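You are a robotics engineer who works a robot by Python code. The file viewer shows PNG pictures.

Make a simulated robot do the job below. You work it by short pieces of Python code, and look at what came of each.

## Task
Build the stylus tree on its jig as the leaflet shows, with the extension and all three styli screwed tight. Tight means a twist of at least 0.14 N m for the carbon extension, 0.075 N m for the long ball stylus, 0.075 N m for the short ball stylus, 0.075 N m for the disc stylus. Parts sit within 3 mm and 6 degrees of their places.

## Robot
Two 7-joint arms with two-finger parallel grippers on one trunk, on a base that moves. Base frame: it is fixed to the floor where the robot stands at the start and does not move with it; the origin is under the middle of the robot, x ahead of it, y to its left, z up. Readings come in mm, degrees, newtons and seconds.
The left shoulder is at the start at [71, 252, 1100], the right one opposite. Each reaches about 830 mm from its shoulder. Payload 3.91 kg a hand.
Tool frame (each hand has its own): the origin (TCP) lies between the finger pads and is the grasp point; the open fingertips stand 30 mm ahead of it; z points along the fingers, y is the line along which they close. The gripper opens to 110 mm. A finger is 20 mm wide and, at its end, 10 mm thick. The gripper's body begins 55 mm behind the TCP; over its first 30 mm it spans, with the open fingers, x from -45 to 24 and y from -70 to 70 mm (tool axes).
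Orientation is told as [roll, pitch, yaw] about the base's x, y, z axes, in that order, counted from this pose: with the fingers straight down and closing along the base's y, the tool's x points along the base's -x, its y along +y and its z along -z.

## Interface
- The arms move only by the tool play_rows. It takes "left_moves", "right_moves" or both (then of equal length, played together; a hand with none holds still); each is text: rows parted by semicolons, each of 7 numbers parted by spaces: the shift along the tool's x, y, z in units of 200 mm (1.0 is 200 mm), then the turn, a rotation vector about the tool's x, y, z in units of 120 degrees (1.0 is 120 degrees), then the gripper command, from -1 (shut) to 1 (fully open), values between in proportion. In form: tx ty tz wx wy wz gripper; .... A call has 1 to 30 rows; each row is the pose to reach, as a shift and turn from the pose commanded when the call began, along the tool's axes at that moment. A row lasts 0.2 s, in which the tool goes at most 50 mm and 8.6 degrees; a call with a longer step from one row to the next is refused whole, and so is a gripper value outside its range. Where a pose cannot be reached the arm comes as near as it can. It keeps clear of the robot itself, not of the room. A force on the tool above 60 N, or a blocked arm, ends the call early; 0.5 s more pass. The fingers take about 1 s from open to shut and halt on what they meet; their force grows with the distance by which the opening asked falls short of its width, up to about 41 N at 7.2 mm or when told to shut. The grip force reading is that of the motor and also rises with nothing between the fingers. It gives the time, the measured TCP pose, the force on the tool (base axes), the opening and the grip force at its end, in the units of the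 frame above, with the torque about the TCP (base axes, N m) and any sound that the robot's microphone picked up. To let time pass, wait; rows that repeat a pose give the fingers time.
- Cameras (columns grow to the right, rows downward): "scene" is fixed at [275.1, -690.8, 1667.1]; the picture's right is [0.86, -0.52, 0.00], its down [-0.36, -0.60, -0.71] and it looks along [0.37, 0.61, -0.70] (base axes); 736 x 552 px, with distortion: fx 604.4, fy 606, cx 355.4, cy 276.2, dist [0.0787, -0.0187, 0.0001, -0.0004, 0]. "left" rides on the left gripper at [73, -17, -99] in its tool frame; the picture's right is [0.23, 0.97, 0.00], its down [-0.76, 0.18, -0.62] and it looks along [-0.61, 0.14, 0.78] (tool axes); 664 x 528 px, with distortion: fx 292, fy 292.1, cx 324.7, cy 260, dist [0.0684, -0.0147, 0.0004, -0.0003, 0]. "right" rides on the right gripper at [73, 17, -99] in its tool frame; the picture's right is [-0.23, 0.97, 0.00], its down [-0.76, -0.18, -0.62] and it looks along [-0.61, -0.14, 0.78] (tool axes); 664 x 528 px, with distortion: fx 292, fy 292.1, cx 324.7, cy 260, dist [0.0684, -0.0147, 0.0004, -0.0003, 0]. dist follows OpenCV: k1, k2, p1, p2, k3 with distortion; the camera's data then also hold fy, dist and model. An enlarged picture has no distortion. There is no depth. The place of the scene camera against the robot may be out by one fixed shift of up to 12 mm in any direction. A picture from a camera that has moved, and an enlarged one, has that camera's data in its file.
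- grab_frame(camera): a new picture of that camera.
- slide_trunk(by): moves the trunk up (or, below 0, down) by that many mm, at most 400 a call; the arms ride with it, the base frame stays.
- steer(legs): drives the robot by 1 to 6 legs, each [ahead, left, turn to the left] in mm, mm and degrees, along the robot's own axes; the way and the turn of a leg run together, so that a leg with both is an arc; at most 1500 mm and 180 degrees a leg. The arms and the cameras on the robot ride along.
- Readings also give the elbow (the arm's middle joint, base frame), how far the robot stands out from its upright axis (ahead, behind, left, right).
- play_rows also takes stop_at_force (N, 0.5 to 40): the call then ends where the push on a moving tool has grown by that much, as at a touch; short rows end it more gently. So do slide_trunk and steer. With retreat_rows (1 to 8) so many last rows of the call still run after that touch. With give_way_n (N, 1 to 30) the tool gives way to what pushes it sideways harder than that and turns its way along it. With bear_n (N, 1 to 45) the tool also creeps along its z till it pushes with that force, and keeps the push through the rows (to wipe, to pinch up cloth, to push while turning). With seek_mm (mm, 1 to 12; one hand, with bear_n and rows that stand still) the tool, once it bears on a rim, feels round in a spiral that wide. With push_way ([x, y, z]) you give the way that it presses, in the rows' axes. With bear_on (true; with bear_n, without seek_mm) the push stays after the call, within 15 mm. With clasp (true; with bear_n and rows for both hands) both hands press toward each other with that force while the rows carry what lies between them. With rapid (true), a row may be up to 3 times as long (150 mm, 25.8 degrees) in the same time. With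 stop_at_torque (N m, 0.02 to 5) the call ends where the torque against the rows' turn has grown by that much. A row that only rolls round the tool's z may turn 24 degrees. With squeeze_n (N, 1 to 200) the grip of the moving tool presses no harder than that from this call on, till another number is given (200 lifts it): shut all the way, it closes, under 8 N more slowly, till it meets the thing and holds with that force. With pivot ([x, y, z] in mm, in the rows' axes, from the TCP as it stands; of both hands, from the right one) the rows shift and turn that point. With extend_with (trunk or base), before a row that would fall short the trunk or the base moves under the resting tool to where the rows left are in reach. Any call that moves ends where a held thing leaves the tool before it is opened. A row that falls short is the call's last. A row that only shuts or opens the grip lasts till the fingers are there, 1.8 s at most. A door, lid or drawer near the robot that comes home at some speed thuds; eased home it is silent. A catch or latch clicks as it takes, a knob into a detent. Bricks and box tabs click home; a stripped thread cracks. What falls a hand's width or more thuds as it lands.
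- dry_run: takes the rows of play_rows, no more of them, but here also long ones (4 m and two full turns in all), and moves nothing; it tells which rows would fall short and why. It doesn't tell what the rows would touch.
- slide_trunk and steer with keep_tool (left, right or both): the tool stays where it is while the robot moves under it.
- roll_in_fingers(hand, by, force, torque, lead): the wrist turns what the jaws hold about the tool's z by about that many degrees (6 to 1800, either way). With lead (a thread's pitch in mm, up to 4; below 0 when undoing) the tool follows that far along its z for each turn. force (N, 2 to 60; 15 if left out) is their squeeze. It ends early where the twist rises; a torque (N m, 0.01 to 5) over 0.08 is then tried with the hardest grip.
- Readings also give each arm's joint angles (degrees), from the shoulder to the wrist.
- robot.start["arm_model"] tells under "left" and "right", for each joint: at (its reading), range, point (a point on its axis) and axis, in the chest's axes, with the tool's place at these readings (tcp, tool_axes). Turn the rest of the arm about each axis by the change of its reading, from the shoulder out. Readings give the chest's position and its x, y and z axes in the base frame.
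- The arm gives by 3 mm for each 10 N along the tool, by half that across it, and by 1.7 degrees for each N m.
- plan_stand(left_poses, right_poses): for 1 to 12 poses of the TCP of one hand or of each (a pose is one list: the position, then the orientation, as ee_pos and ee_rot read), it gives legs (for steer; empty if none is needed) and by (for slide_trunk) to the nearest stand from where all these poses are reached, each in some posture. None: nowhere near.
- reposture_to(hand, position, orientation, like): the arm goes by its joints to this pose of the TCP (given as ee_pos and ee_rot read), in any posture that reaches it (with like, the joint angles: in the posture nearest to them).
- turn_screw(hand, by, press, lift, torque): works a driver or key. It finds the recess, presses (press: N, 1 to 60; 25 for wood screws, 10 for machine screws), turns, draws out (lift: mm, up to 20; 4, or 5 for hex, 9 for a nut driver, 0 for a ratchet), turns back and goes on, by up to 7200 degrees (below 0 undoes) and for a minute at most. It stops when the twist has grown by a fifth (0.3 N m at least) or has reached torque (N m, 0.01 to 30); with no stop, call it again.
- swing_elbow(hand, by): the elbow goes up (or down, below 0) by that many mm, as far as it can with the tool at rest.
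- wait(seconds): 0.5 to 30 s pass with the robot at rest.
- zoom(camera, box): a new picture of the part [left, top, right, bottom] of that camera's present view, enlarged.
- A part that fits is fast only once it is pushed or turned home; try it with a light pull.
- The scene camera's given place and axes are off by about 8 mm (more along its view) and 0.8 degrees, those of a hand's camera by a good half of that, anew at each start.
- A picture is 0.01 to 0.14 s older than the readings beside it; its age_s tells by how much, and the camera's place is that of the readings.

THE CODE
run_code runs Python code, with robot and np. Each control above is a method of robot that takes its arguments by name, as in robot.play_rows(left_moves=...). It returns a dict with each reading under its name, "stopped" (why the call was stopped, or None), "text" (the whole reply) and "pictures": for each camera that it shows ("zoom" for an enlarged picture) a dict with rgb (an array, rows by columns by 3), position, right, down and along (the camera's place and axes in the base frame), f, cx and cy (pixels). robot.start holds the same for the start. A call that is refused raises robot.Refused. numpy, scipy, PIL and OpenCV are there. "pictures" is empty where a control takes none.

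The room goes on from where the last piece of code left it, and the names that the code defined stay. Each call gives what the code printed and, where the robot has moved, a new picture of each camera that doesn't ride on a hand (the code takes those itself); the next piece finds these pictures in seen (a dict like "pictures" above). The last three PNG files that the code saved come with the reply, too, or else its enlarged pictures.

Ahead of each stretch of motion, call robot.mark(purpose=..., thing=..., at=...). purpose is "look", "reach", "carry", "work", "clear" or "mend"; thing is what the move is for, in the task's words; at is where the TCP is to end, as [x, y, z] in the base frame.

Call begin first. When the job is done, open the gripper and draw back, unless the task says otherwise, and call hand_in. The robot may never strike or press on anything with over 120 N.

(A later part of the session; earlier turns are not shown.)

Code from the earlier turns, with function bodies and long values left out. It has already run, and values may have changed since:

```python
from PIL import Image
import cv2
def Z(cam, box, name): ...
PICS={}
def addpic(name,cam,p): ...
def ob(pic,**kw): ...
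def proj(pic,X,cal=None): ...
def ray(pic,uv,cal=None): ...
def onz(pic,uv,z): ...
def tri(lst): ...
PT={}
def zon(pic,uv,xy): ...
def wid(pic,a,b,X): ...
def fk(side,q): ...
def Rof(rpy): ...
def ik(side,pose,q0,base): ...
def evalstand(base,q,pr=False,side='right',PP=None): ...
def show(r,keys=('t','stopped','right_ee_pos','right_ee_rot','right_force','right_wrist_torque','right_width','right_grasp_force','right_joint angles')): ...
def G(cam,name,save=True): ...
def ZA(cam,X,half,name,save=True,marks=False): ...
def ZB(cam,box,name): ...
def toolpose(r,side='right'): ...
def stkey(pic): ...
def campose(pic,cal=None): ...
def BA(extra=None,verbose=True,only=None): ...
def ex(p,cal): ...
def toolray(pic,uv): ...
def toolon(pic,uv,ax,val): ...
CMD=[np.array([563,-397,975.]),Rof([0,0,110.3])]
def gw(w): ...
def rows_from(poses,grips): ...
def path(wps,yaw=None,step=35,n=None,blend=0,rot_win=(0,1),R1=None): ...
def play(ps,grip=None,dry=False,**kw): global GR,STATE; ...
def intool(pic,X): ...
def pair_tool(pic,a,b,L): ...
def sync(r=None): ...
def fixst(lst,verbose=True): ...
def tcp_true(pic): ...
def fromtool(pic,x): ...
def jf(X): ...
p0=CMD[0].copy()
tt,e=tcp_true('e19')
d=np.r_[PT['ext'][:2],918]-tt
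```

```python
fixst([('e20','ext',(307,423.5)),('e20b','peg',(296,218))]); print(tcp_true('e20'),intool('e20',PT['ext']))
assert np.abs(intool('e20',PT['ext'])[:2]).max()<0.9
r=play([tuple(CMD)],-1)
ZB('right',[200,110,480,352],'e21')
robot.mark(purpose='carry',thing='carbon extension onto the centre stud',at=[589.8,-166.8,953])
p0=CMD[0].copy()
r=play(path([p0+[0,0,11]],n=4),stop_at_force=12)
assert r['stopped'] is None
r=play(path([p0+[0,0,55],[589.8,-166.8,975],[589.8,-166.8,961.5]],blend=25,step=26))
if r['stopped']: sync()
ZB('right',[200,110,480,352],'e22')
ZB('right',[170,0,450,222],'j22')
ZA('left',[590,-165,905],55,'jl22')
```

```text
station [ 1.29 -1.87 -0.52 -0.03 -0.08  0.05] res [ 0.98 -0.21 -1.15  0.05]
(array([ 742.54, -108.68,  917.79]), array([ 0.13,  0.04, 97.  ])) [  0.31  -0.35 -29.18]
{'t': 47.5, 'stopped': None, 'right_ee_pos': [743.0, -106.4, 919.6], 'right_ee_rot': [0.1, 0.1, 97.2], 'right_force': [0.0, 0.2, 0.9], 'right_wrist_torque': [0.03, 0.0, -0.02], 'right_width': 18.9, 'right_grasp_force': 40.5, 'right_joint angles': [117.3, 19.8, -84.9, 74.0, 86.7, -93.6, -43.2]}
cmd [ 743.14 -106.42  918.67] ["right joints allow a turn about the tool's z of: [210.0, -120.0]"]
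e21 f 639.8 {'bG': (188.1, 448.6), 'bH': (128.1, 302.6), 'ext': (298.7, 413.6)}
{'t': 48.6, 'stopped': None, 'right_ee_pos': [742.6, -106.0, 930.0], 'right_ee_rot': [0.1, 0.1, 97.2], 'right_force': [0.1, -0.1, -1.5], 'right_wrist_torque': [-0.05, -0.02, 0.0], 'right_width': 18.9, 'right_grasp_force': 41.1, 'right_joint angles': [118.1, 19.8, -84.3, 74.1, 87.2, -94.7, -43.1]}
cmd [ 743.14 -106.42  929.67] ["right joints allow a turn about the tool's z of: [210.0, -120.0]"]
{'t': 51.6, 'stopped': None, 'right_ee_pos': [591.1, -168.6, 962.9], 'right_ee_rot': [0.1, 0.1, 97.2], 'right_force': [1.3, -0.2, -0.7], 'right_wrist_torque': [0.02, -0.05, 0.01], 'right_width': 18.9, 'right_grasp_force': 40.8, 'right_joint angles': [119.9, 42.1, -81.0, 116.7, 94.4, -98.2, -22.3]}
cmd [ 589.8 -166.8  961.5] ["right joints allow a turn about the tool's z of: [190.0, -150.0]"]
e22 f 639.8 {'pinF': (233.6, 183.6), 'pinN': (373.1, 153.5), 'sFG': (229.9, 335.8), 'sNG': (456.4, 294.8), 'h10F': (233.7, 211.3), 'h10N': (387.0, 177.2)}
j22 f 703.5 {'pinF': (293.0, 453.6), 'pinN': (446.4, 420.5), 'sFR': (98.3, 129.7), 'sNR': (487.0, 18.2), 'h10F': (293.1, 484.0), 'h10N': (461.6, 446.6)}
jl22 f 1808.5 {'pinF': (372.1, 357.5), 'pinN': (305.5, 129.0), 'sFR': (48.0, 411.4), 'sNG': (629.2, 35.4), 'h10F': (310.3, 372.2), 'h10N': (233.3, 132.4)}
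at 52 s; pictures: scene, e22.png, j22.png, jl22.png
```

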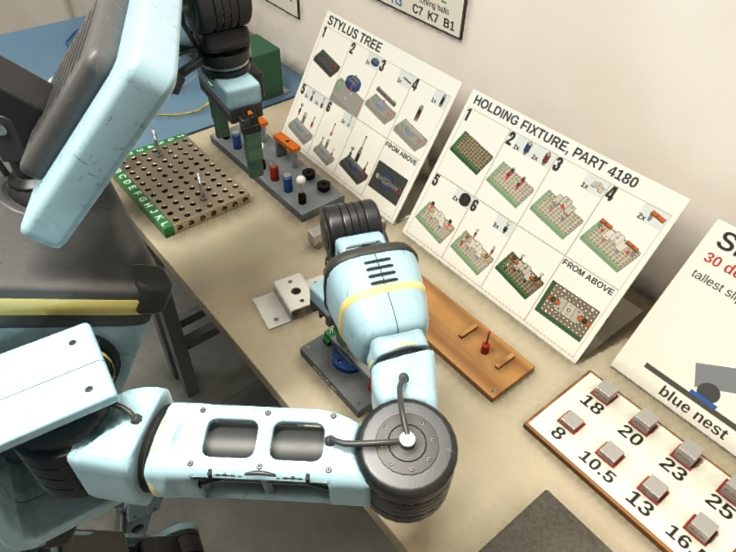

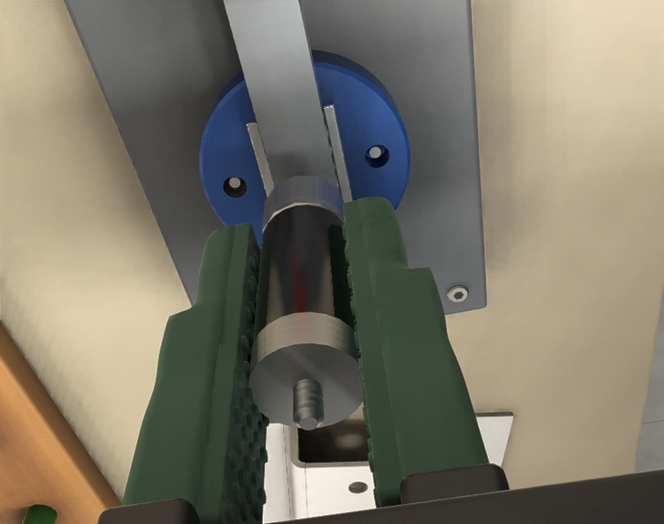

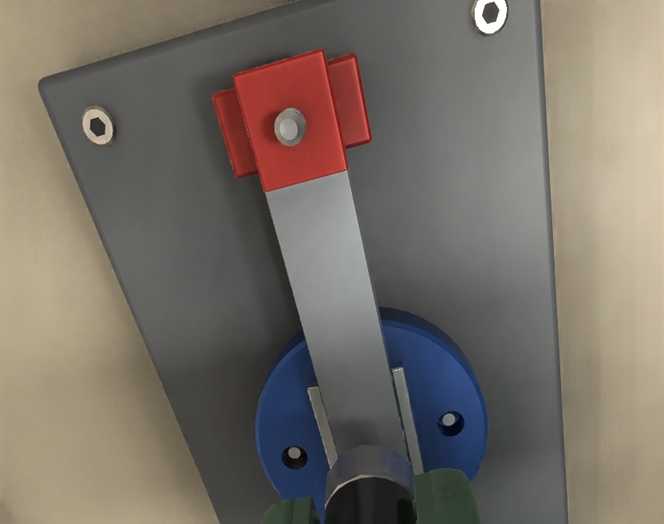

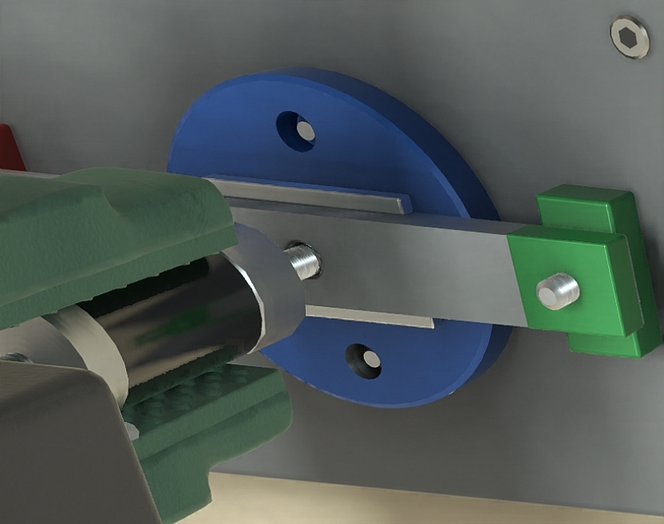

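```python
fixst([('e22','sNG',(457.5,294.5)),('e22','pinF',(235,183.5)),('e22','pinN',(375,153)),('j22','sFR',(97.5,126.5)),('j22','sNR',(490.5,13))])
fixst([('jl22','sNG',(630,37.5)),('jl22','pinN',(306,131)),('jl22','pinF',(372.5,359.5))])
print(tcp_true('e22'))
hN=tri([('e22',(377,156)),('jl22',(296,131.5))]);hF=tri([('e22',(234.5,187)),('jl22',(363.5,361))]); PC=(hN+hF)/2; print(hN,hF,PC)
top=toolon('e22',(308.5,424.5),2,-29.2); print(top)
B=fromtool('e22',[top[0],top[1],38.2]); print('bottom',B,B-PC)
SR=tri([('j22',(289,129)),('jl19',(60,252.5))]); print('red stud',SR)
def circ(c,rad,n=60): 
    a=np.linspace(0,2*np.pi,n); return np.array(c)+np.c_[rad*np.cos(a),rad*np.sin(a),0*a]
def overlay(pic,curves,box,name,s=3):
    im=PICS[pic]['rgb'][box[1]:box[3],box[0]:box[2]]; im=cv2.resize(im,None,fx=s,fy=s,interpolation=cv2.INTER_CUBIC); im=np.clip(im*1.3,0,255).astype('uint8')
    for C_ in curves:
        for u,v in (proj(pic,np.atleast_2d(C_))-box[:2]+0.5)*s-0.5: cv2.circle(im,(int(round(u)),int(round(v))),1,(255,255,0),-1)
    Image.fromarray(im).save(name)
cur=[circ(B,10),circ(B+[0,0,11],10),circ([PC[0],PC[1],908],2.5,20)]
overlay('jl22',cur,[150,170,400,380],'o1.png'); overlay('e22',cur,[220,130,400,280],'o2.png',4)
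```

```text
station [ 0.44  0.54 -1.04  0.03  0.01 -0.  ] res [ 0.81  0.4  -0.53 -0.42 -0.03 -0.25  0.28 -0.25 -0.38  0.44]
station [-0.17 -0.2  -0.24 -0.    0.01  0.  ] res [-0.17 -0.    0.06  0.06  0.1  -0.1 ]
(array([ 589.74, -169.4 ,  961.41]), array([ 0.16,  0.  , 96.99]))
[ 569.75 -170.99  897.59] [ 609.34 -165.97  897.67] [ 589.55 -168.48  897.63]
[  0.03  -0.33 -29.2 ]
bottom [ 589.96 -169.41  923.21] [ 0.41 -0.92 25.58]
red stud [ 597.86 -235.28  915.52]
at 52 s; pictures: o1.png, o2.png
```

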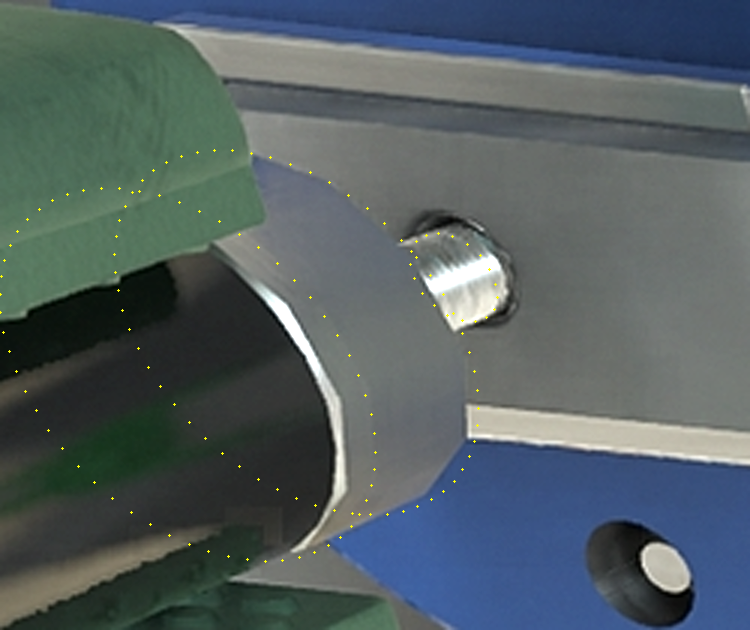

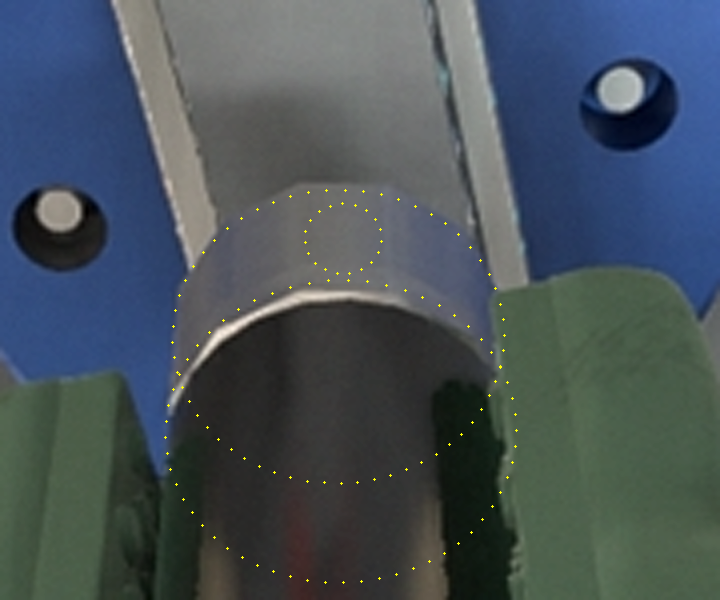

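```python
p0=CMD[0].copy()
def lin(p0,dxy,zs,R): return [(p0+[dxy[0],dxy[1],-z],R) for z in zs]
r=play(lin(p0,(-0.3,1.1),[1.5,3.5,5,6.5,8,9,10,11,12,13,14,15,16],CMD[1]),stop_at_force=4)
ZB('right',[200,110,480,352],'e23')
ZB('right',[170,0,450,222],'j23')
ZA('left',[590,-165,905],55,'jl23')
```

```text
{'t': 54.9, 'stopped': "stopped in row 13 (right hand): the force on the tool changed by as much as was asked; the commanded pose now lies on the row's line, as far along as the tool got", 'right_ee_pos': [589.8, -166.2, 949.8], 'right_ee_rot': [0.0, 0.1, 97.2], 'right_force': [0.5, -0.5, 0.0], 'right_wrist_torque': [0.01, -0.05, -0.03], 'right_width': 18.9, 'right_grasp_force': 41.0, 'right_joint angles': [118.5, 42.1, -81.7, 117.2, 92.6, -97.2, -22.1]}
cmd [ 589.5 -165.7  945.5] ["right joints allow a turn about the tool's z of: [190.0, -150.0]", "stopped in row 13 (right hand): the force on the tool changed by as much as was asked; the commanded pose now lies on the row's line, as far along as the tool got"]
e23 f 639.8 {'pinF': (224.2, 197.8), 'pinN': (374.0, 165.9), 'sFG': (222.5, 355.6), 'sNG': (462.3, 313.3), 'h10F': (223.2, 229.3), 'h10N': (389.0, 193.1)}
j23 f 703.5 {'pinF': (282.7, 469.2), 'pinN': (447.4, 434.2), 'sFR': (66.6, 119.4), 'h10F': (281.6, 503.8), 'h10N': (463.9, 464.1)}
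jl23 f 1808.5 {'pinF': (372.0, 357.5), 'pinN': (305.4, 129.2), 'sFR': (48.1, 411.4), 'sNG': (629.0, 35.6), 'h10F': (310.3, 372.3), 'h10N': (233.3, 132.6)}
at 55 s; pictures: scene, e23.png, j23.png, jl23.png
```

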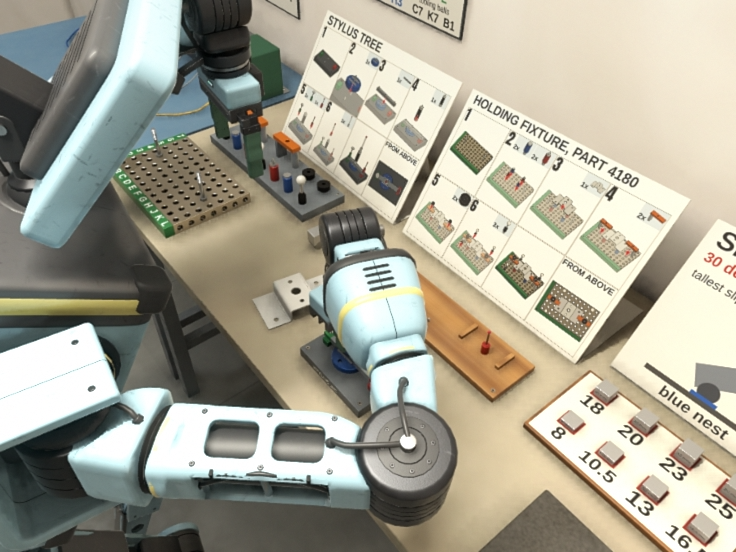

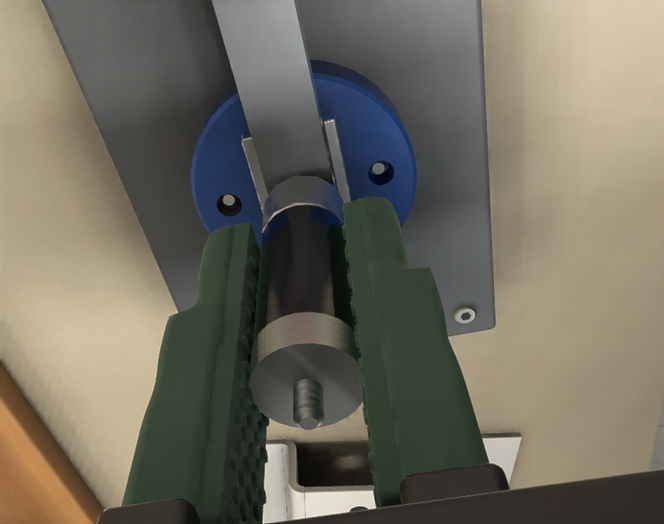

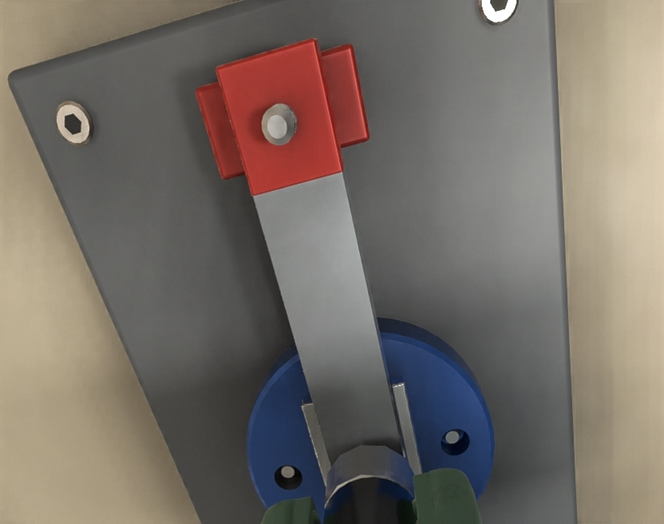

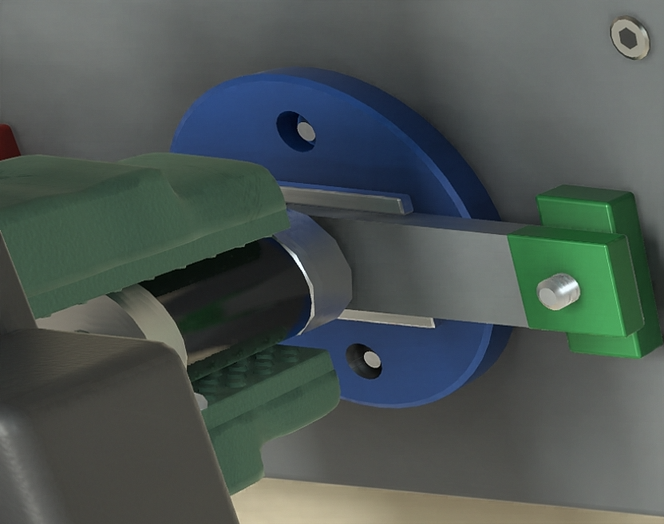

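```python
fixst([('e23','sNG',(465,315)),('e23','pinF',(228.5,200.5)),('e23','pinN',(378.5,169)),('j23','sFR',(72.5,123))])
print(tcp_true('e23')); B=fromtool('e23',[0.3,-0.3,38.2]); print(B,B-PC)
assert np.linalg.norm((B-PC)[:2])<0.9
robot.mark(purpose='work',thing='carbon extension screwed tight',at=[589.6,-166.2,947])
r=robot.roll_in_fingers(hand='right',by=1620,force=15,torque=0.19,lead=0.8); print(r['text']); STATE=r
G('right','g24'); ZA('left',[590,-165,905],55,'jl24')
```

```text
station [ 0.99 -0.67 -0.31 -0.   -0.01  0.01] res [ 0.5   0.34 -0.22 -0.2  -0.41 -0.44  0.04  0.18]
(array([ 589.19, -167.87,  948.39]), array([ 0.06, -0.02, 96.97]))
[ 589.48 -168.13  910.19] [-0.07  0.35 12.56]
t: 109.9
left_ee_pos: [535.2, 64.5, 1182.5]
left_ee_rot: [0.0, 0.1, 0.0]
left_force: [-0.5, -0.7, -0.1]
left_mean force: [0.27, -0.11, 0.32]
left_wrist_torque: [0.02, 0.0, 0.04]
left_width: 110.0
left_grasp_force: 0.1
left_joint angles: [144.2, 20.8, -70.6, 100.0, -60.4, 111.6, -91.0]
left_elbow: [501.7, 344.1, 1244.0]
right_ee_pos: [589.4, -166.5, 946.7]
right_ee_rot: [0.1, 0.5, 105.9]
right_force: [1.0, -0.3, 0.0]
right_mean force: [0.22, -0.02, 0.14]
right_wrist_torque: [-0.01, 0.01, 0.0]
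right_width: 30.7
right_grasp_force: 0.1
right_joint angles: [99.6, 36.9, -59.2, 117.2, 83.1, -113.9, -31.3]
right_elbow: [487.7, -431.0, 1020.3]
trunk travel left (down, up): [-365.0, 149.0]
robot x, y, heading: [147.2, 0.2, -0.1]
stands out: [505.0, 302.0, 412.0, 506.0]
chest position: [197.9, -1.2, 1111.4]
chest axes: [[0.8687, -0.0002, -0.4953], [0.0003, 1.0, 0.0], [0.4953, -0.0001, 0.8687]]
fingers rolled: 1130.0
strokes: 10
stopped: the twist at the wrist rose to the torque asked for
jl24 f 1808.5 {'pinF': (372.0, 357.4), 'pinN': (305.4, 129.0), 'sFR': (48.1, 411.3), 'sNG': (629.0, 35.4), 'h10F': (310.3, 372.1), 'h10N': (233.3, 132.4)}
at 110 s; pictures: scene, g24.png, jl24.png
```

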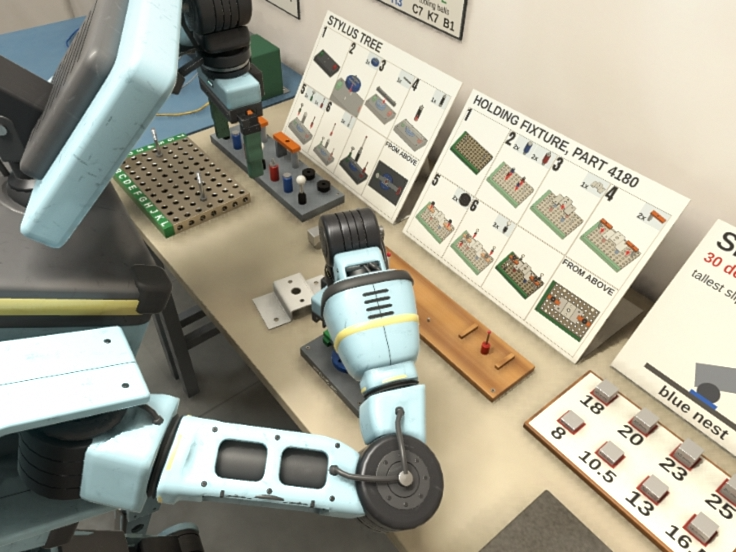

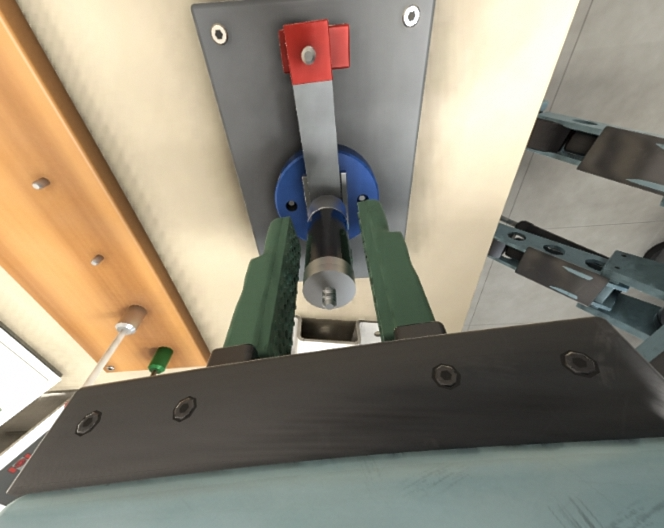

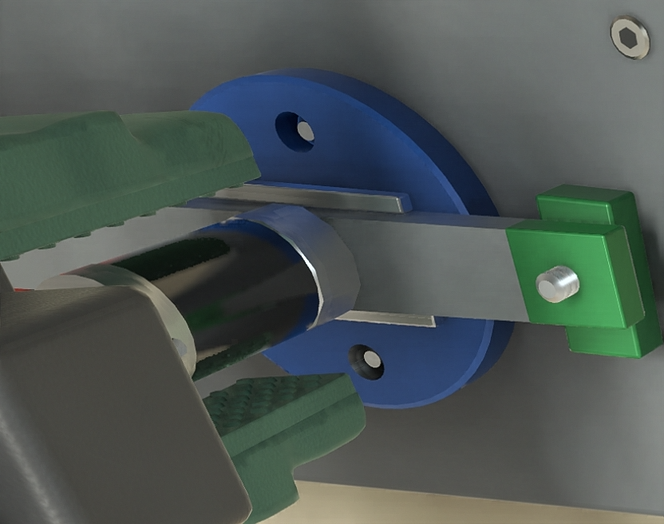

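```python
sync()
ZB('right',[200,110,480,352],'e24')
ZB('right',[170,0,450,222],'j24')
ZA('left',[729.4,0,905],40,'d24')
for uv in [(445,105),(502,213),(535,372),(578,523),(347,91),(372,523)]: print(toolon('f6',uv,0,9.5))
ps_=path([[CMD[0][0],CMD[0][1],1022],[730,2.5,1010],[730,2.5,935]],R1=Rof([-0.1,0.3,97.3]),blend=20,step=36)
play(ps_,dry=True)
```

```text
e24 f 639.8 {'pinF': (226.0, 199.9), 'pinN': (379.4, 189.1), 'sFG': (195.2, 356.5), 'sNG': (438.3, 342.4), 'h10F': (225.9, 232.2), 'h10N': (395.8, 218.7)}
j24 f 703.5 {'pinF': (284.6, 471.5), 'pinN': (453.4, 459.6), 'sFR': (119.3, 86.1), 'sNR': (563.5, 45.4), 'h10F': (284.6, 507.0), 'h10N': (471.4, 492.2)}
d24 f 2436.2 {'bG': (95.7, 415.5), 'disc': (316.7, 325.4), 'wFL': (467.8, 453.6)}
[ 9.5  15.34 15.41]
[ 9.5  18.67 -6.06]
[  9.5   18.44 -28.02]
[  9.5   19.04 -43.6 ]
[ 9.5   4.88 22.74]
[  9.5    4.85 -40.81]
every row is in reach
at 110 s; pictures: scene, e24.png, j24.png, d24.png
```

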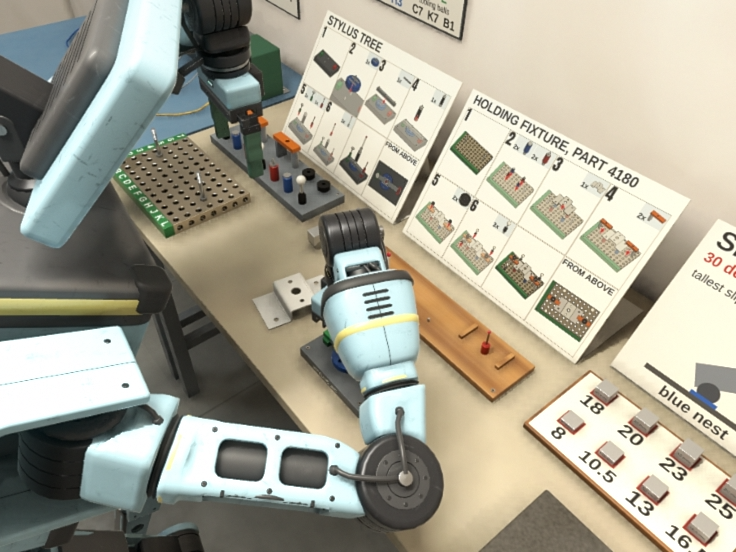

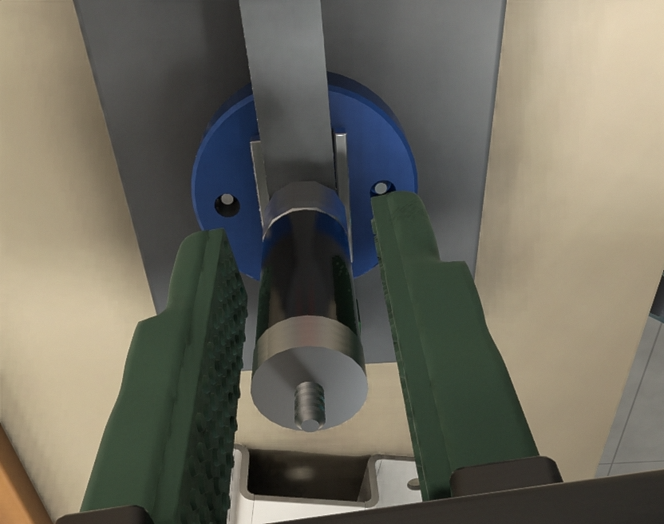

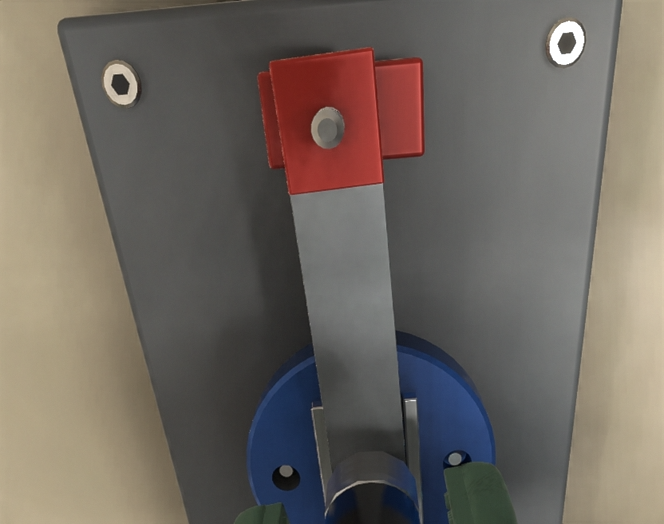

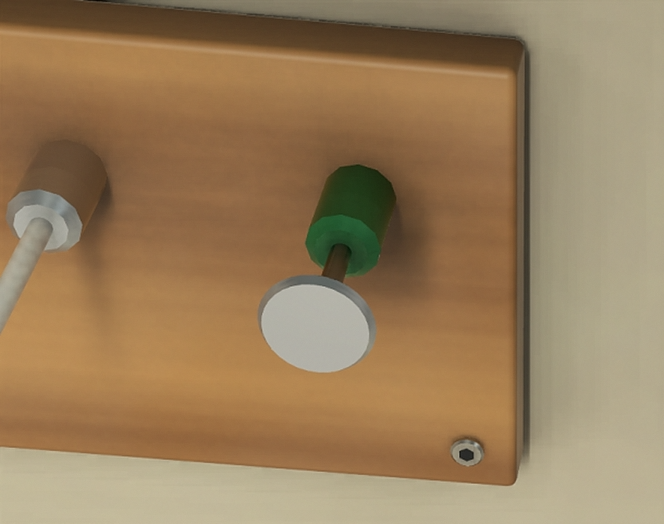

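```python
fixst([('e24','pinF',(227,200)),('e24','pinN',(381,188.5)),('j24','sFR',(120.5,84.5)),('j24','sNR',(567.5,43))])
fixst([('jl24','sNG',(630,37.5)),('jl24','pinN',(306,131)),('jl24','pinF',(372.5,359.5))])
hF=tri([('e24',(227,204.5)),('jl24',(365.5,362))]); hN=onz('jl24',(294,132),hF[2]); PC=(hN+hF)/2; print(hN,hF,PC)
SR=onz('j24',(327.5,128.5),915.3); SG=onz('jl24',(549,287.5),915.3); print(SR,SG,np.linalg.norm(SR-SG),np.degrees(np.arctan2((SR-SG)[0],-(SR-SG)[1])))
print('ext top',zon('e24',(310.5,426),PC),tcp_true('e24'))
robot.mark(purpose='reach',thing='disc stylus',at=[730,2.5,919])
r=play(ps_,gw(36))
ZB('right',[200,110,480,352],'d25')
ZB('right',[170,0,450,222],'d25b')
ZA('left',[590,-175,915],90,'jl25')
```

```text
station [ 0.39  0.3  -0.54  0.01 -0.01  0.  ] res [ 0.35 -0.22  0.37  0.46  0.   -0.34 -0.54  0.15]
station [-0.15 -0.25 -0.31 -0.    0.02  0.  ] res [-0.21  0.03  0.08  0.07  0.12 -0.14]
[ 569.98 -171.47  897.42] [ 609.51 -165.76  897.42] [ 589.74 -168.62  897.42]
[ 600.17 -234.97  915.3 ] [ 581.49 -120.25  915.3 ] 116.22569582278301 9.250433714528182
ext top (np.float64(975.4280793312006), np.float64(0.22782217429743298)) (array([ 589.56, -169.03,  945.99]), array([  0.04,   0.52, 105.54]))
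{'t': 113.2, 'stopped': None, 'right_ee_pos': [730.1, 0.6, 936.5], 'right_ee_rot': [-0.3, 0.6, 97.5], 'right_force': [0.0, -0.4, -0.1], 'right_wrist_torque': [0.0, -0.01, -0.02], 'right_width': 35.9, 'right_grasp_force': 0.2, 'right_joint angles': [121.2, 4.4, -88.5, 64.3, 90.2, -92.5, -37.5]}
cmd [730.    2.5 935. ] ["right joints allow a turn about the tool's z of: [210.0, -130.0]"]
d25 f 639.8 {'bG': (37.2, 49.9), 'disc': (309.1, 283.8), 'lball': (214.9, 62.3), 'wFL': (120.5, 291.6)}
d25b f 703.5 {'bG': (77.1, 306.5), 'lball': (272.4, 320.3)}
jl25 f 1105.6 {'pinF': (408.4, 319.4), 'pinN': (367.8, 179.8), 'sFG': (616.0, 392.4), 'sFR': (210.3, 352.3), 'sNG': (565.7, 122.6), 'sNR': (97.6, 69.5), 'h10F': (370.7, 328.4), 'h10N': (323.7, 181.9)}
at 113 s; pictures: scene, d25.png, d25b.png, jl25.png
```

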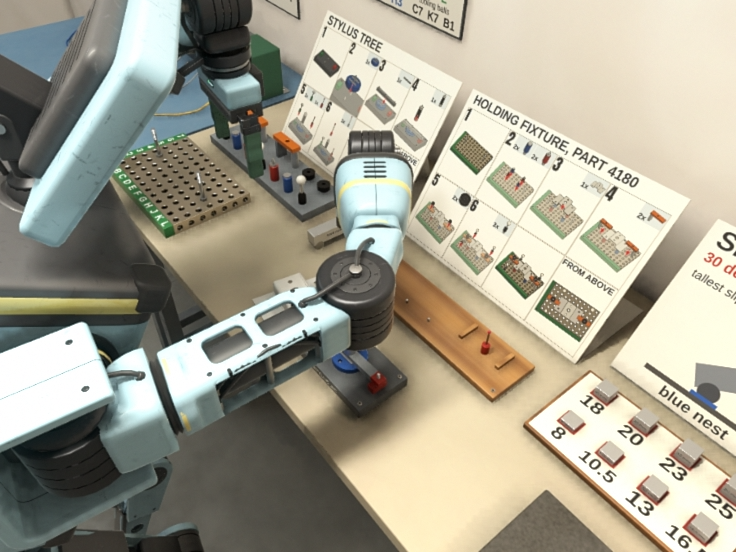

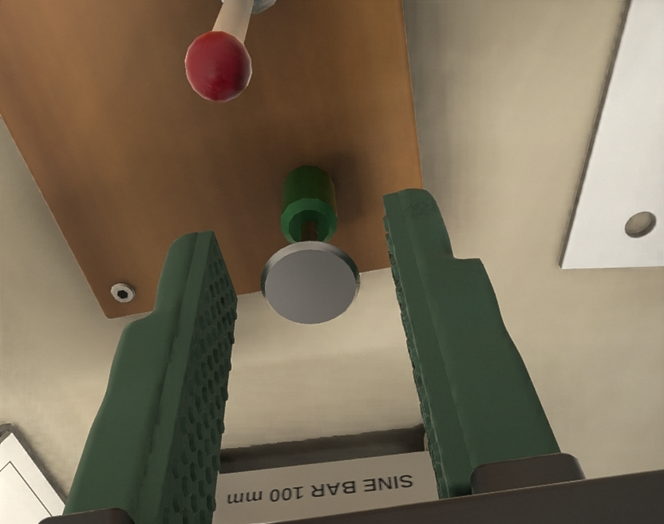

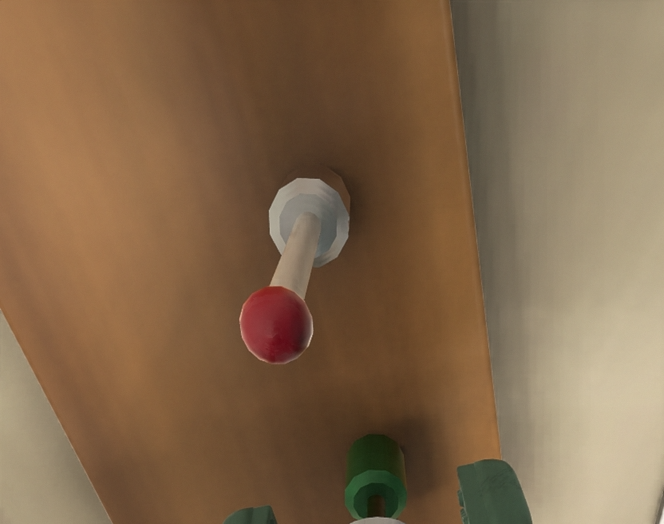

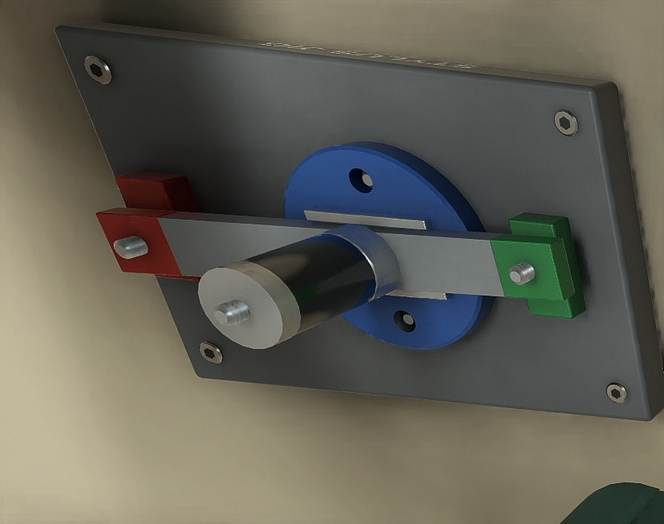

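```python
fixst([('d25','wFL',(122.5,294)),('d25','disc',(311,286)),('d25b','lball',(276,326))])
tt,e=tcp_true('d25'); print(tt,e,intool('d25',PT['disc']))
fixst([('jl25','sNG',(566,123)),('jl25','sFG',(616.5,393)),('jl25','sNR',(97,70)),('jl25','sFR',(210,353))])
SG=onz('jl25',(516.5,275.5),915.3); SR=tri([('j24',(327.5,128.5)),('jl25',(121.5,250))]); ET=tri([('e24',(310.5,426)),('jl25',(222,316.5))]); print(SG,SR,ET)
print('long body',onz('d25b',(308,222),898.7),PT['lball'])
d=np.r_[PT['disc'][:2],919]-tt; print(d)
assert np.abs(d[:2]).max()<3
r=play(path([CMD[0]+d],n=4,R1=Rof([0.1,0.0,97.3])))
ZB('right',[240,150,420,350],'d26')
ZB('right',[170,0,450,222],'d26b')
```

```text
station [ 0.28 -0.58 -0.04 -0.02 -0.01 -0.03] res [-0.27 -0.5  -0.06  0.34  0.11 -0.02]
[730.08  -1.51 934.53] [-0.05  0.66 97.16] [-1.69  0.46 10.76]
station [-0.16 -0.47 -0.63  0.01  0.01 -0.01] res [-0.17 -0.01 -0.29 -0.04  0.26 -0.01  0.1  -0.06]
[ 581.35 -120.22  915.3 ] [ 600.25 -234.91  914.84] [ 589.45 -168.04  974.87]
long body [736.33 -55.19 898.7 ] [736.41 -54.45 954.53]
[ -0.64   1.5  -15.53]
{'t': 114.3, 'stopped': None, 'right_ee_pos': [729.1, 2.1, 919.3], 'right_ee_rot': [0.2, 0.2, 97.5], 'right_force': [0.3, 0.9, 1.1], 'right_wrist_torque': [-0.02, -0.03, 0.04], 'right_width': 35.9, 'right_grasp_force': 0.0, 'right_joint angles': [119.7, 4.2, -88.7, 64.0, 89.6, -91.5, -37.6]}
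cmd [729.36   4.   919.47] ["right joints allow a turn about the tool's z of: [210.0, -130.0]"]
d26 f 770.7 {'disc': (325.4, 286.1), 'lball': (187.3, 13.9), 'wFL': (82.3, 281.8)}
d26b f 703.5 {'bG': (39.2, 323.9), 'lball': (246.2, 357.5)}
at 114 s; pictures: scene, d26.png, d26b.png
```

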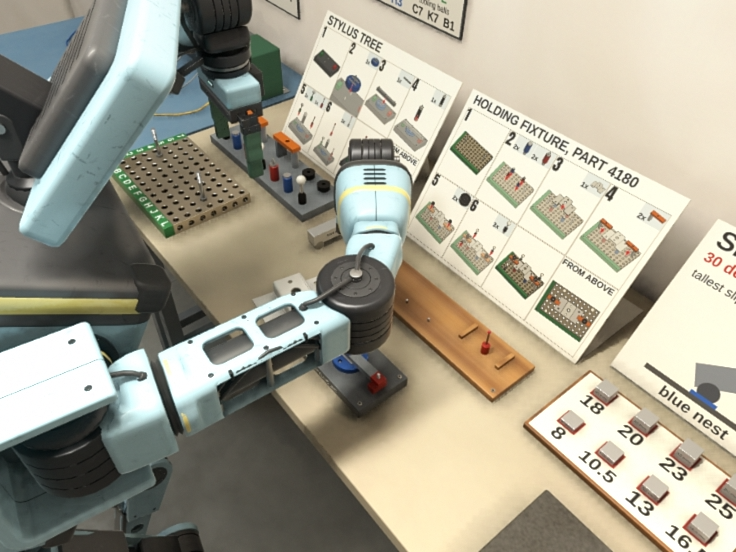

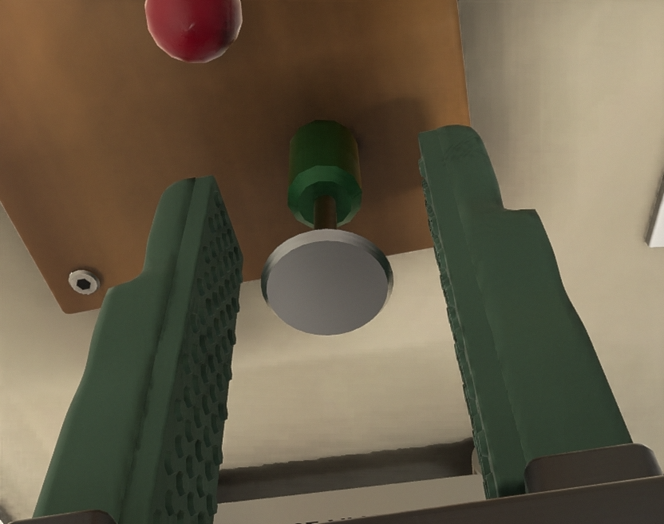

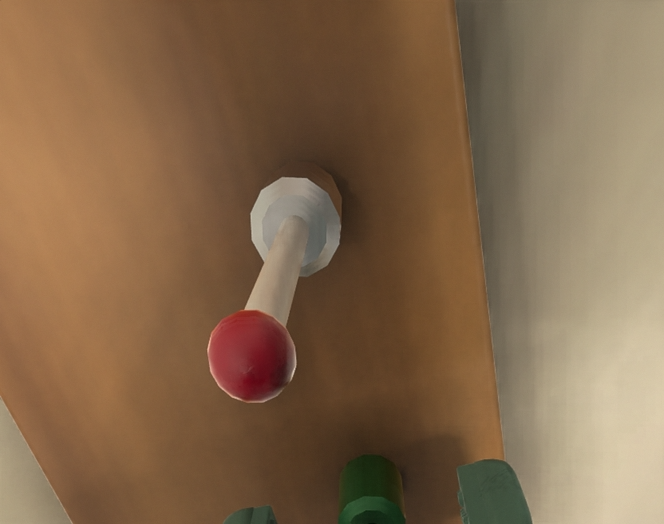

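```python
fixst([('d26','wFL',(83.5,284)),('d26','disc',(327.5,289)),('d26b','lball',(251.5,357.5))])
print(tcp_true('d26'),intool('d26',PT['disc']))
assert np.abs(intool('d26',PT['disc'])[:2]).max()<0.9
r=play([tuple(CMD)],-1,squeeze_n=200)
ZB('right',[240,150,420,350],'d27')
```

```text
station [ 0.61  0.22 -0.7  -0.07  0.03  0.04] res [-0.22 -0.4   1.09 -0.56 -0.57  0.47]
(array([729.5 ,   0.61, 919.19]), array([ 0.28,  0.26, 97.11])) [ 0.64  0.16 -4.56]
{'t': 115.1, 'stopped': None, 'right_ee_pos': [729.1, 2.2, 919.1], 'right_ee_rot': [0.2, 0.3, 97.5], 'right_force': [-0.6, 0.1, -0.5], 'right_wrist_torque': [0.0, 0.0, 0.0], 'right_width': 18.3, 'right_grasp_force': 41.2, 'right_joint angles': [119.7, 4.2, -88.7, 64.0, 89.5, -91.5, -37.6]}
cmd [729.36   4.   919.47] ["right joints allow a turn about the tool's z of: [210.0, -130.0]"]
d27 f 770.7 {'disc': (324.9, 286.1), 'lball': (185.9, 13.3), 'wFL': (81.9, 281.8)}
at 115 s; pictures: scene, d27.png
```

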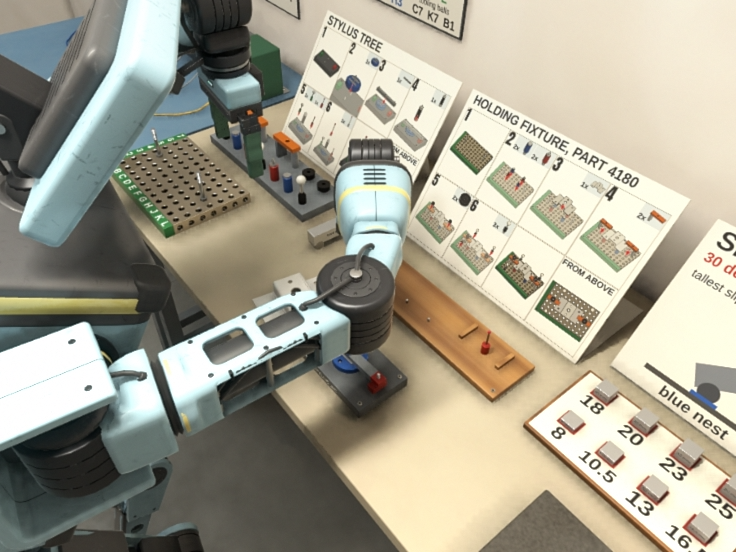

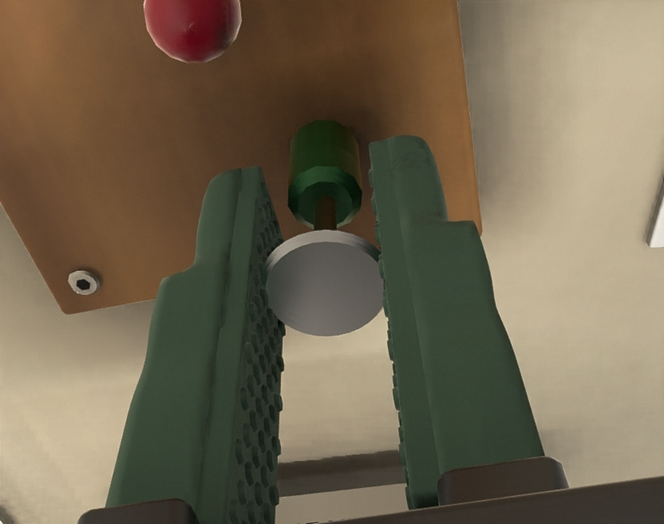

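```python
robot.mark(purpose='carry',thing='disc stylus onto the green end stud',at=[581.5,-117.5,950])
p0=CMD[0].copy()
r=play(path([p0+[0,0,11]],n=4),stop_at_force=12)
assert r['stopped'] is None
ZB('right',[240,150,420,350],'d28')
def gmask(p):
    a=PICS[p]['rgb'][100:235,275:368].astype(float); return (a[...,1]>1.5*a[...,0])&(a[...,1]>25)
c0,c1=[np.argwhere(gmask(p)).mean(0) for p in ('d27','d28')]; print(c0,c1)
assert np.abs(c0-c1).max()<8
r=play(path([p0+[0,0,52],[581.5,-117.2,974],[581.5,-117.2,961.5]],R1=Rof([-0.1,0.3,97.3]),blend=25,step=24))
if r['stopped']: sync()
ZB('right',[240,150,420,350],'d29')
ZB('right',[170,0,450,222],'j29')
ZA('left',[585,-135,910],55,'jl29')
```

```text
{'t': 116.3, 'stopped': None, 'right_ee_pos': [729.3, 3.8, 929.9], 'right_ee_rot': [0.2, 0.3, 97.5], 'right_force': [0.5, 0.2, 0.6], 'right_wrist_torque': [0.01, -0.02, 0.01], 'right_width': 18.3, 'right_grasp_force': 41.2, 'right_joint angles': [120.5, 4.1, -88.1, 64.0, 89.9, -92.5, -37.5]}
cmd [729.36   4.   930.47] ["right joints allow a turn about the tool's z of: [210.0, -130.0]"]
d28 f 770.7 {'disc': (315.4, 239.0), 'wFL': (84.7, 249.0)}
[74.58 44.88] [73.5  44.65]
{'t': 119.7, 'stopped': None, 'right_ee_pos': [582.3, -117.0, 962.0], 'right_ee_rot': [0.0, 0.2, 97.4], 'right_force': [-0.1, 0.1, -0.6], 'right_wrist_torque': [0.0, 0.03, -0.03], 'right_width': 18.3, 'right_grasp_force': 41.1, 'right_joint angles': [122.8, 34.3, -84.8, 115.3, 95.3, -95.4, -16.1]}
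cmd [ 581.5 -117.2  961.5] ["right joints allow a turn about the tool's z of: [190.0, -150.0]"]
d29 f 770.7 {'sFG': (168.9, 149.8), 'sNG': (483.2, 84.6)}
j29 f 703.5 {'pinF': (216.6, 238.6), 'pinN': (399.4, 191.0), 'sFG': (229.4, 481.5), 'sNG': (516.3, 422.0), 'h10F': (207.4, 250.8), 'h10N': (412.0, 195.0)}
jl29 f 1805.2 {'pinF': (224.0, 339.7), 'pinN': (157.7, 112.1), 'sFG': (562.6, 458.7), 'sNG': (480.4, 18.8), 'h10F': (162.5, 354.4), 'h10N': (85.8, 115.6)}
at 120 s; pictures: scene, d29.png, j29.png, jl29.png
```

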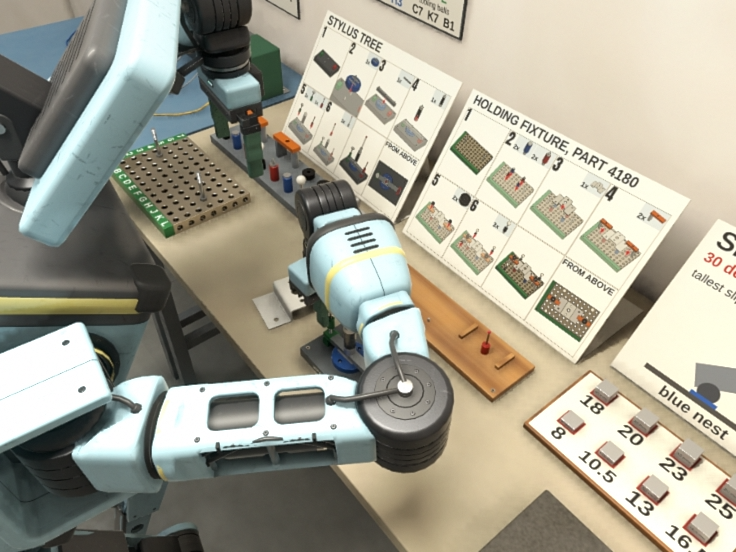

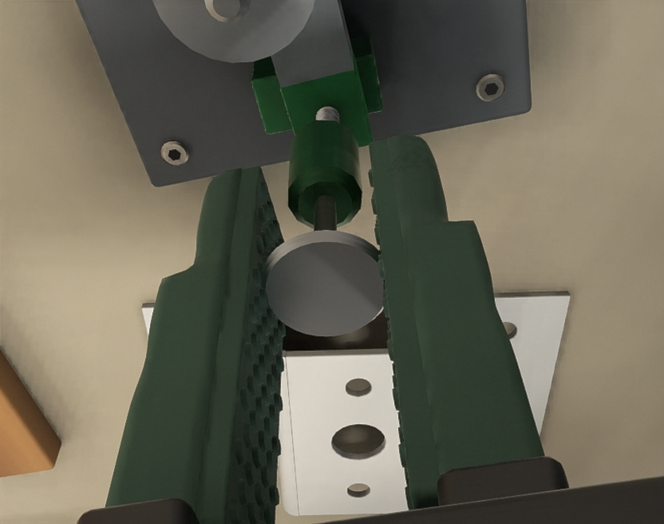

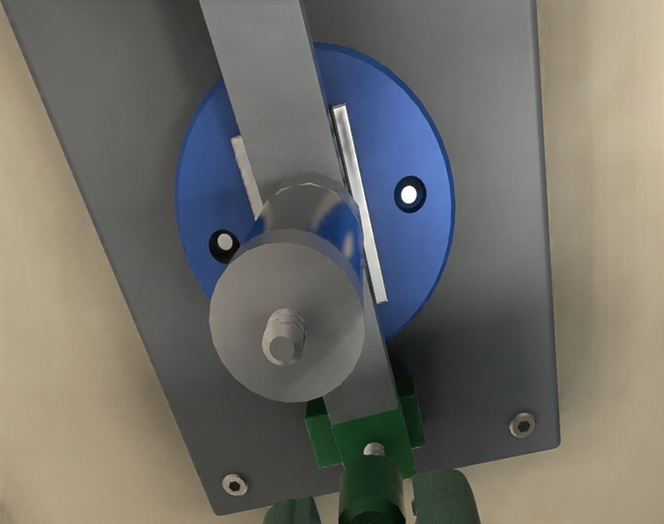

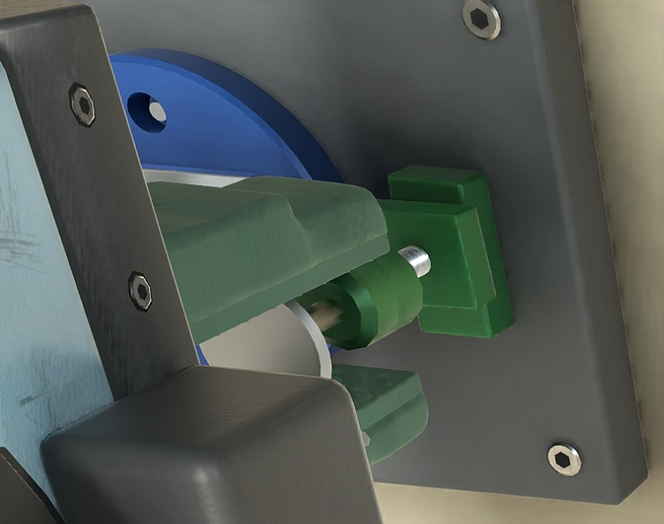

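```python
fixst([('d29','sFG',(174.5,154.5)),('d29','sNG',(490.5,89)),('j29','pinF',(225,241.5)),('j29','pinN',(409,194.5))])
fixst([('jl29','sNG',(480,19.5)),('jl29','sFG',(562.5,460.5)),('jl29','pinN',(157.5,113))])
print(tcp_true('d29'))
print('body top in tool',toolon('d29',(325,203),2,20.5),toolon('d29',(326.5,289.5),2,-4.56))
B=fromtool('d29',[0.7,0.0,39.6]); print(B,B-SG)
ET=tri([('j29',(282,348.5)),('jl25',(222,316.5)),('e24',(310.5,426))]); print(ET)
cur=[circ(B,7,40),circ(B+[0,0,15.5],7,40),circ([SG[0],SG[1],907.7],2.5,20)]
overlay('jl29',cur,[280,210,460,370],'o1.png',4); overlay('d29',cur,[250,90,410,240],'o2.png',4)
```

```text
station [ 1.73 -0.53 -1.23 -0.04 -0.01  0.06] res [ 0.71 -0.72  0.58 -0.21 -0.68  0.59 -0.64  0.07]
station [-0.32 -0.04 -0.45 -0.    0.02 -0.01] res [ 0.25  0.26  0.02 -0.51 -0.27  0.13]
(array([ 582.45, -119.65,  962.02]), array([-0.09,  0.14, 97.1 ]))
body top in tool [ 0.49 -0.14 20.5 ] [ 0.5  -0.2  -4.56]
[ 582.6  -120.43  922.42] [ 1.25 -0.21  7.12]
[ 589.47 -168.09  974.85]
at 120 s; pictures: o1.png, o2.png
```

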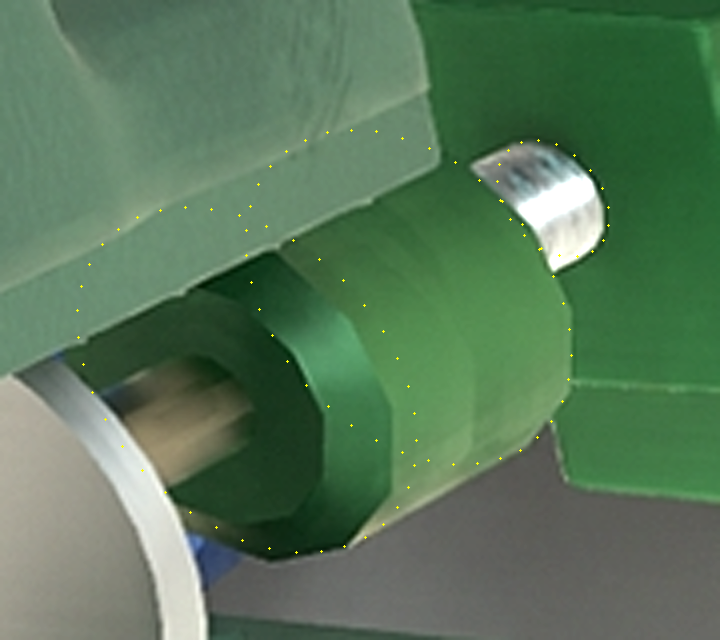

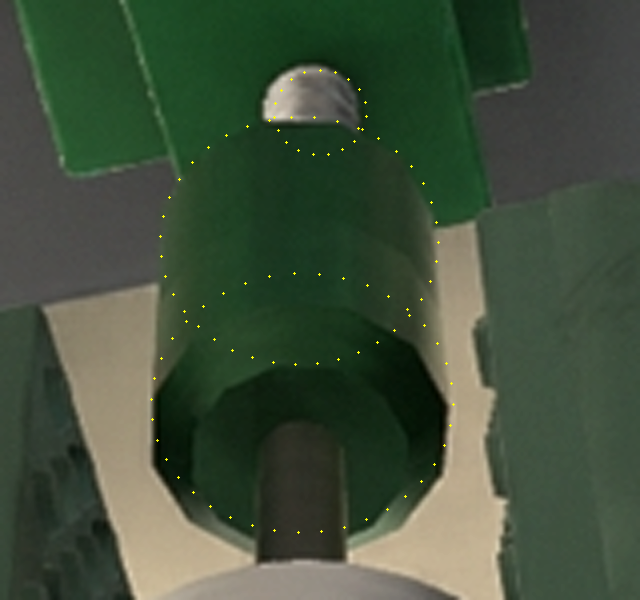

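```python
SG=SG+[0.2,-0.1,0]
p0=CMD[0].copy()
r=play(lin(p0,(-0.9,-0.1),[1.5,3.5,5,6,7,8,9,10,11,12,13,14,15],CMD[1]),stop_at_force=3)
ZB('right',[240,150,420,350],'d30')
ZB('right',[170,0,450,222],'j30')
ZA('left',[585,-135,910],55,'jl30')
```

```text
{'t': 122.6, 'stopped': "stopped in row 12 (right hand): the force on the tool changed by as much as was asked; the commanded pose now lies on the row's line, as far along as the tool got", 'right_ee_pos': [581.1, -118.4, 951.2], 'right_ee_rot': [0.0, 0.1, 97.4], 'right_force': [-0.7, 0.2, -0.1], 'right_wrist_torque': [0.08, -0.02, -0.02], 'right_width': 18.3, 'right_grasp_force': 41.2, 'right_joint angles': [121.5, 34.6, -85.4, 115.9, 93.8, -94.5, -15.9]}
cmd [ 580.6 -117.3  946.5] ["right joints allow a turn about the tool's z of: [190.0, -150.0]", "stopped in row 12 (right hand): the force on the tool changed by as much as was asked; the commanded pose now lies on the row's line, as far along as the tool got"]
d30 f 770.7 {'sFG': (162.0, 179.5), 'sNG': (493.7, 112.5)}
j30 f 703.5 {'pinF': (207.5, 257.2), 'pinN': (403.5, 207.0), 'sFG': (223.1, 508.6), 'sNG': (525.9, 447.5), 'h10F': (196.4, 272.8), 'h10N': (417.7, 213.5)}
jl30 f 1805.2 {'pinF': (224.4, 339.9), 'pinN': (157.9, 112.0), 'sFG': (563.2, 458.9), 'sNG': (480.9, 18.5), 'h10F': (162.8, 354.7), 'h10N': (85.9, 115.6)}
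at 123 s; pictures: scene, d30.png, j30.png, jl30.png
```

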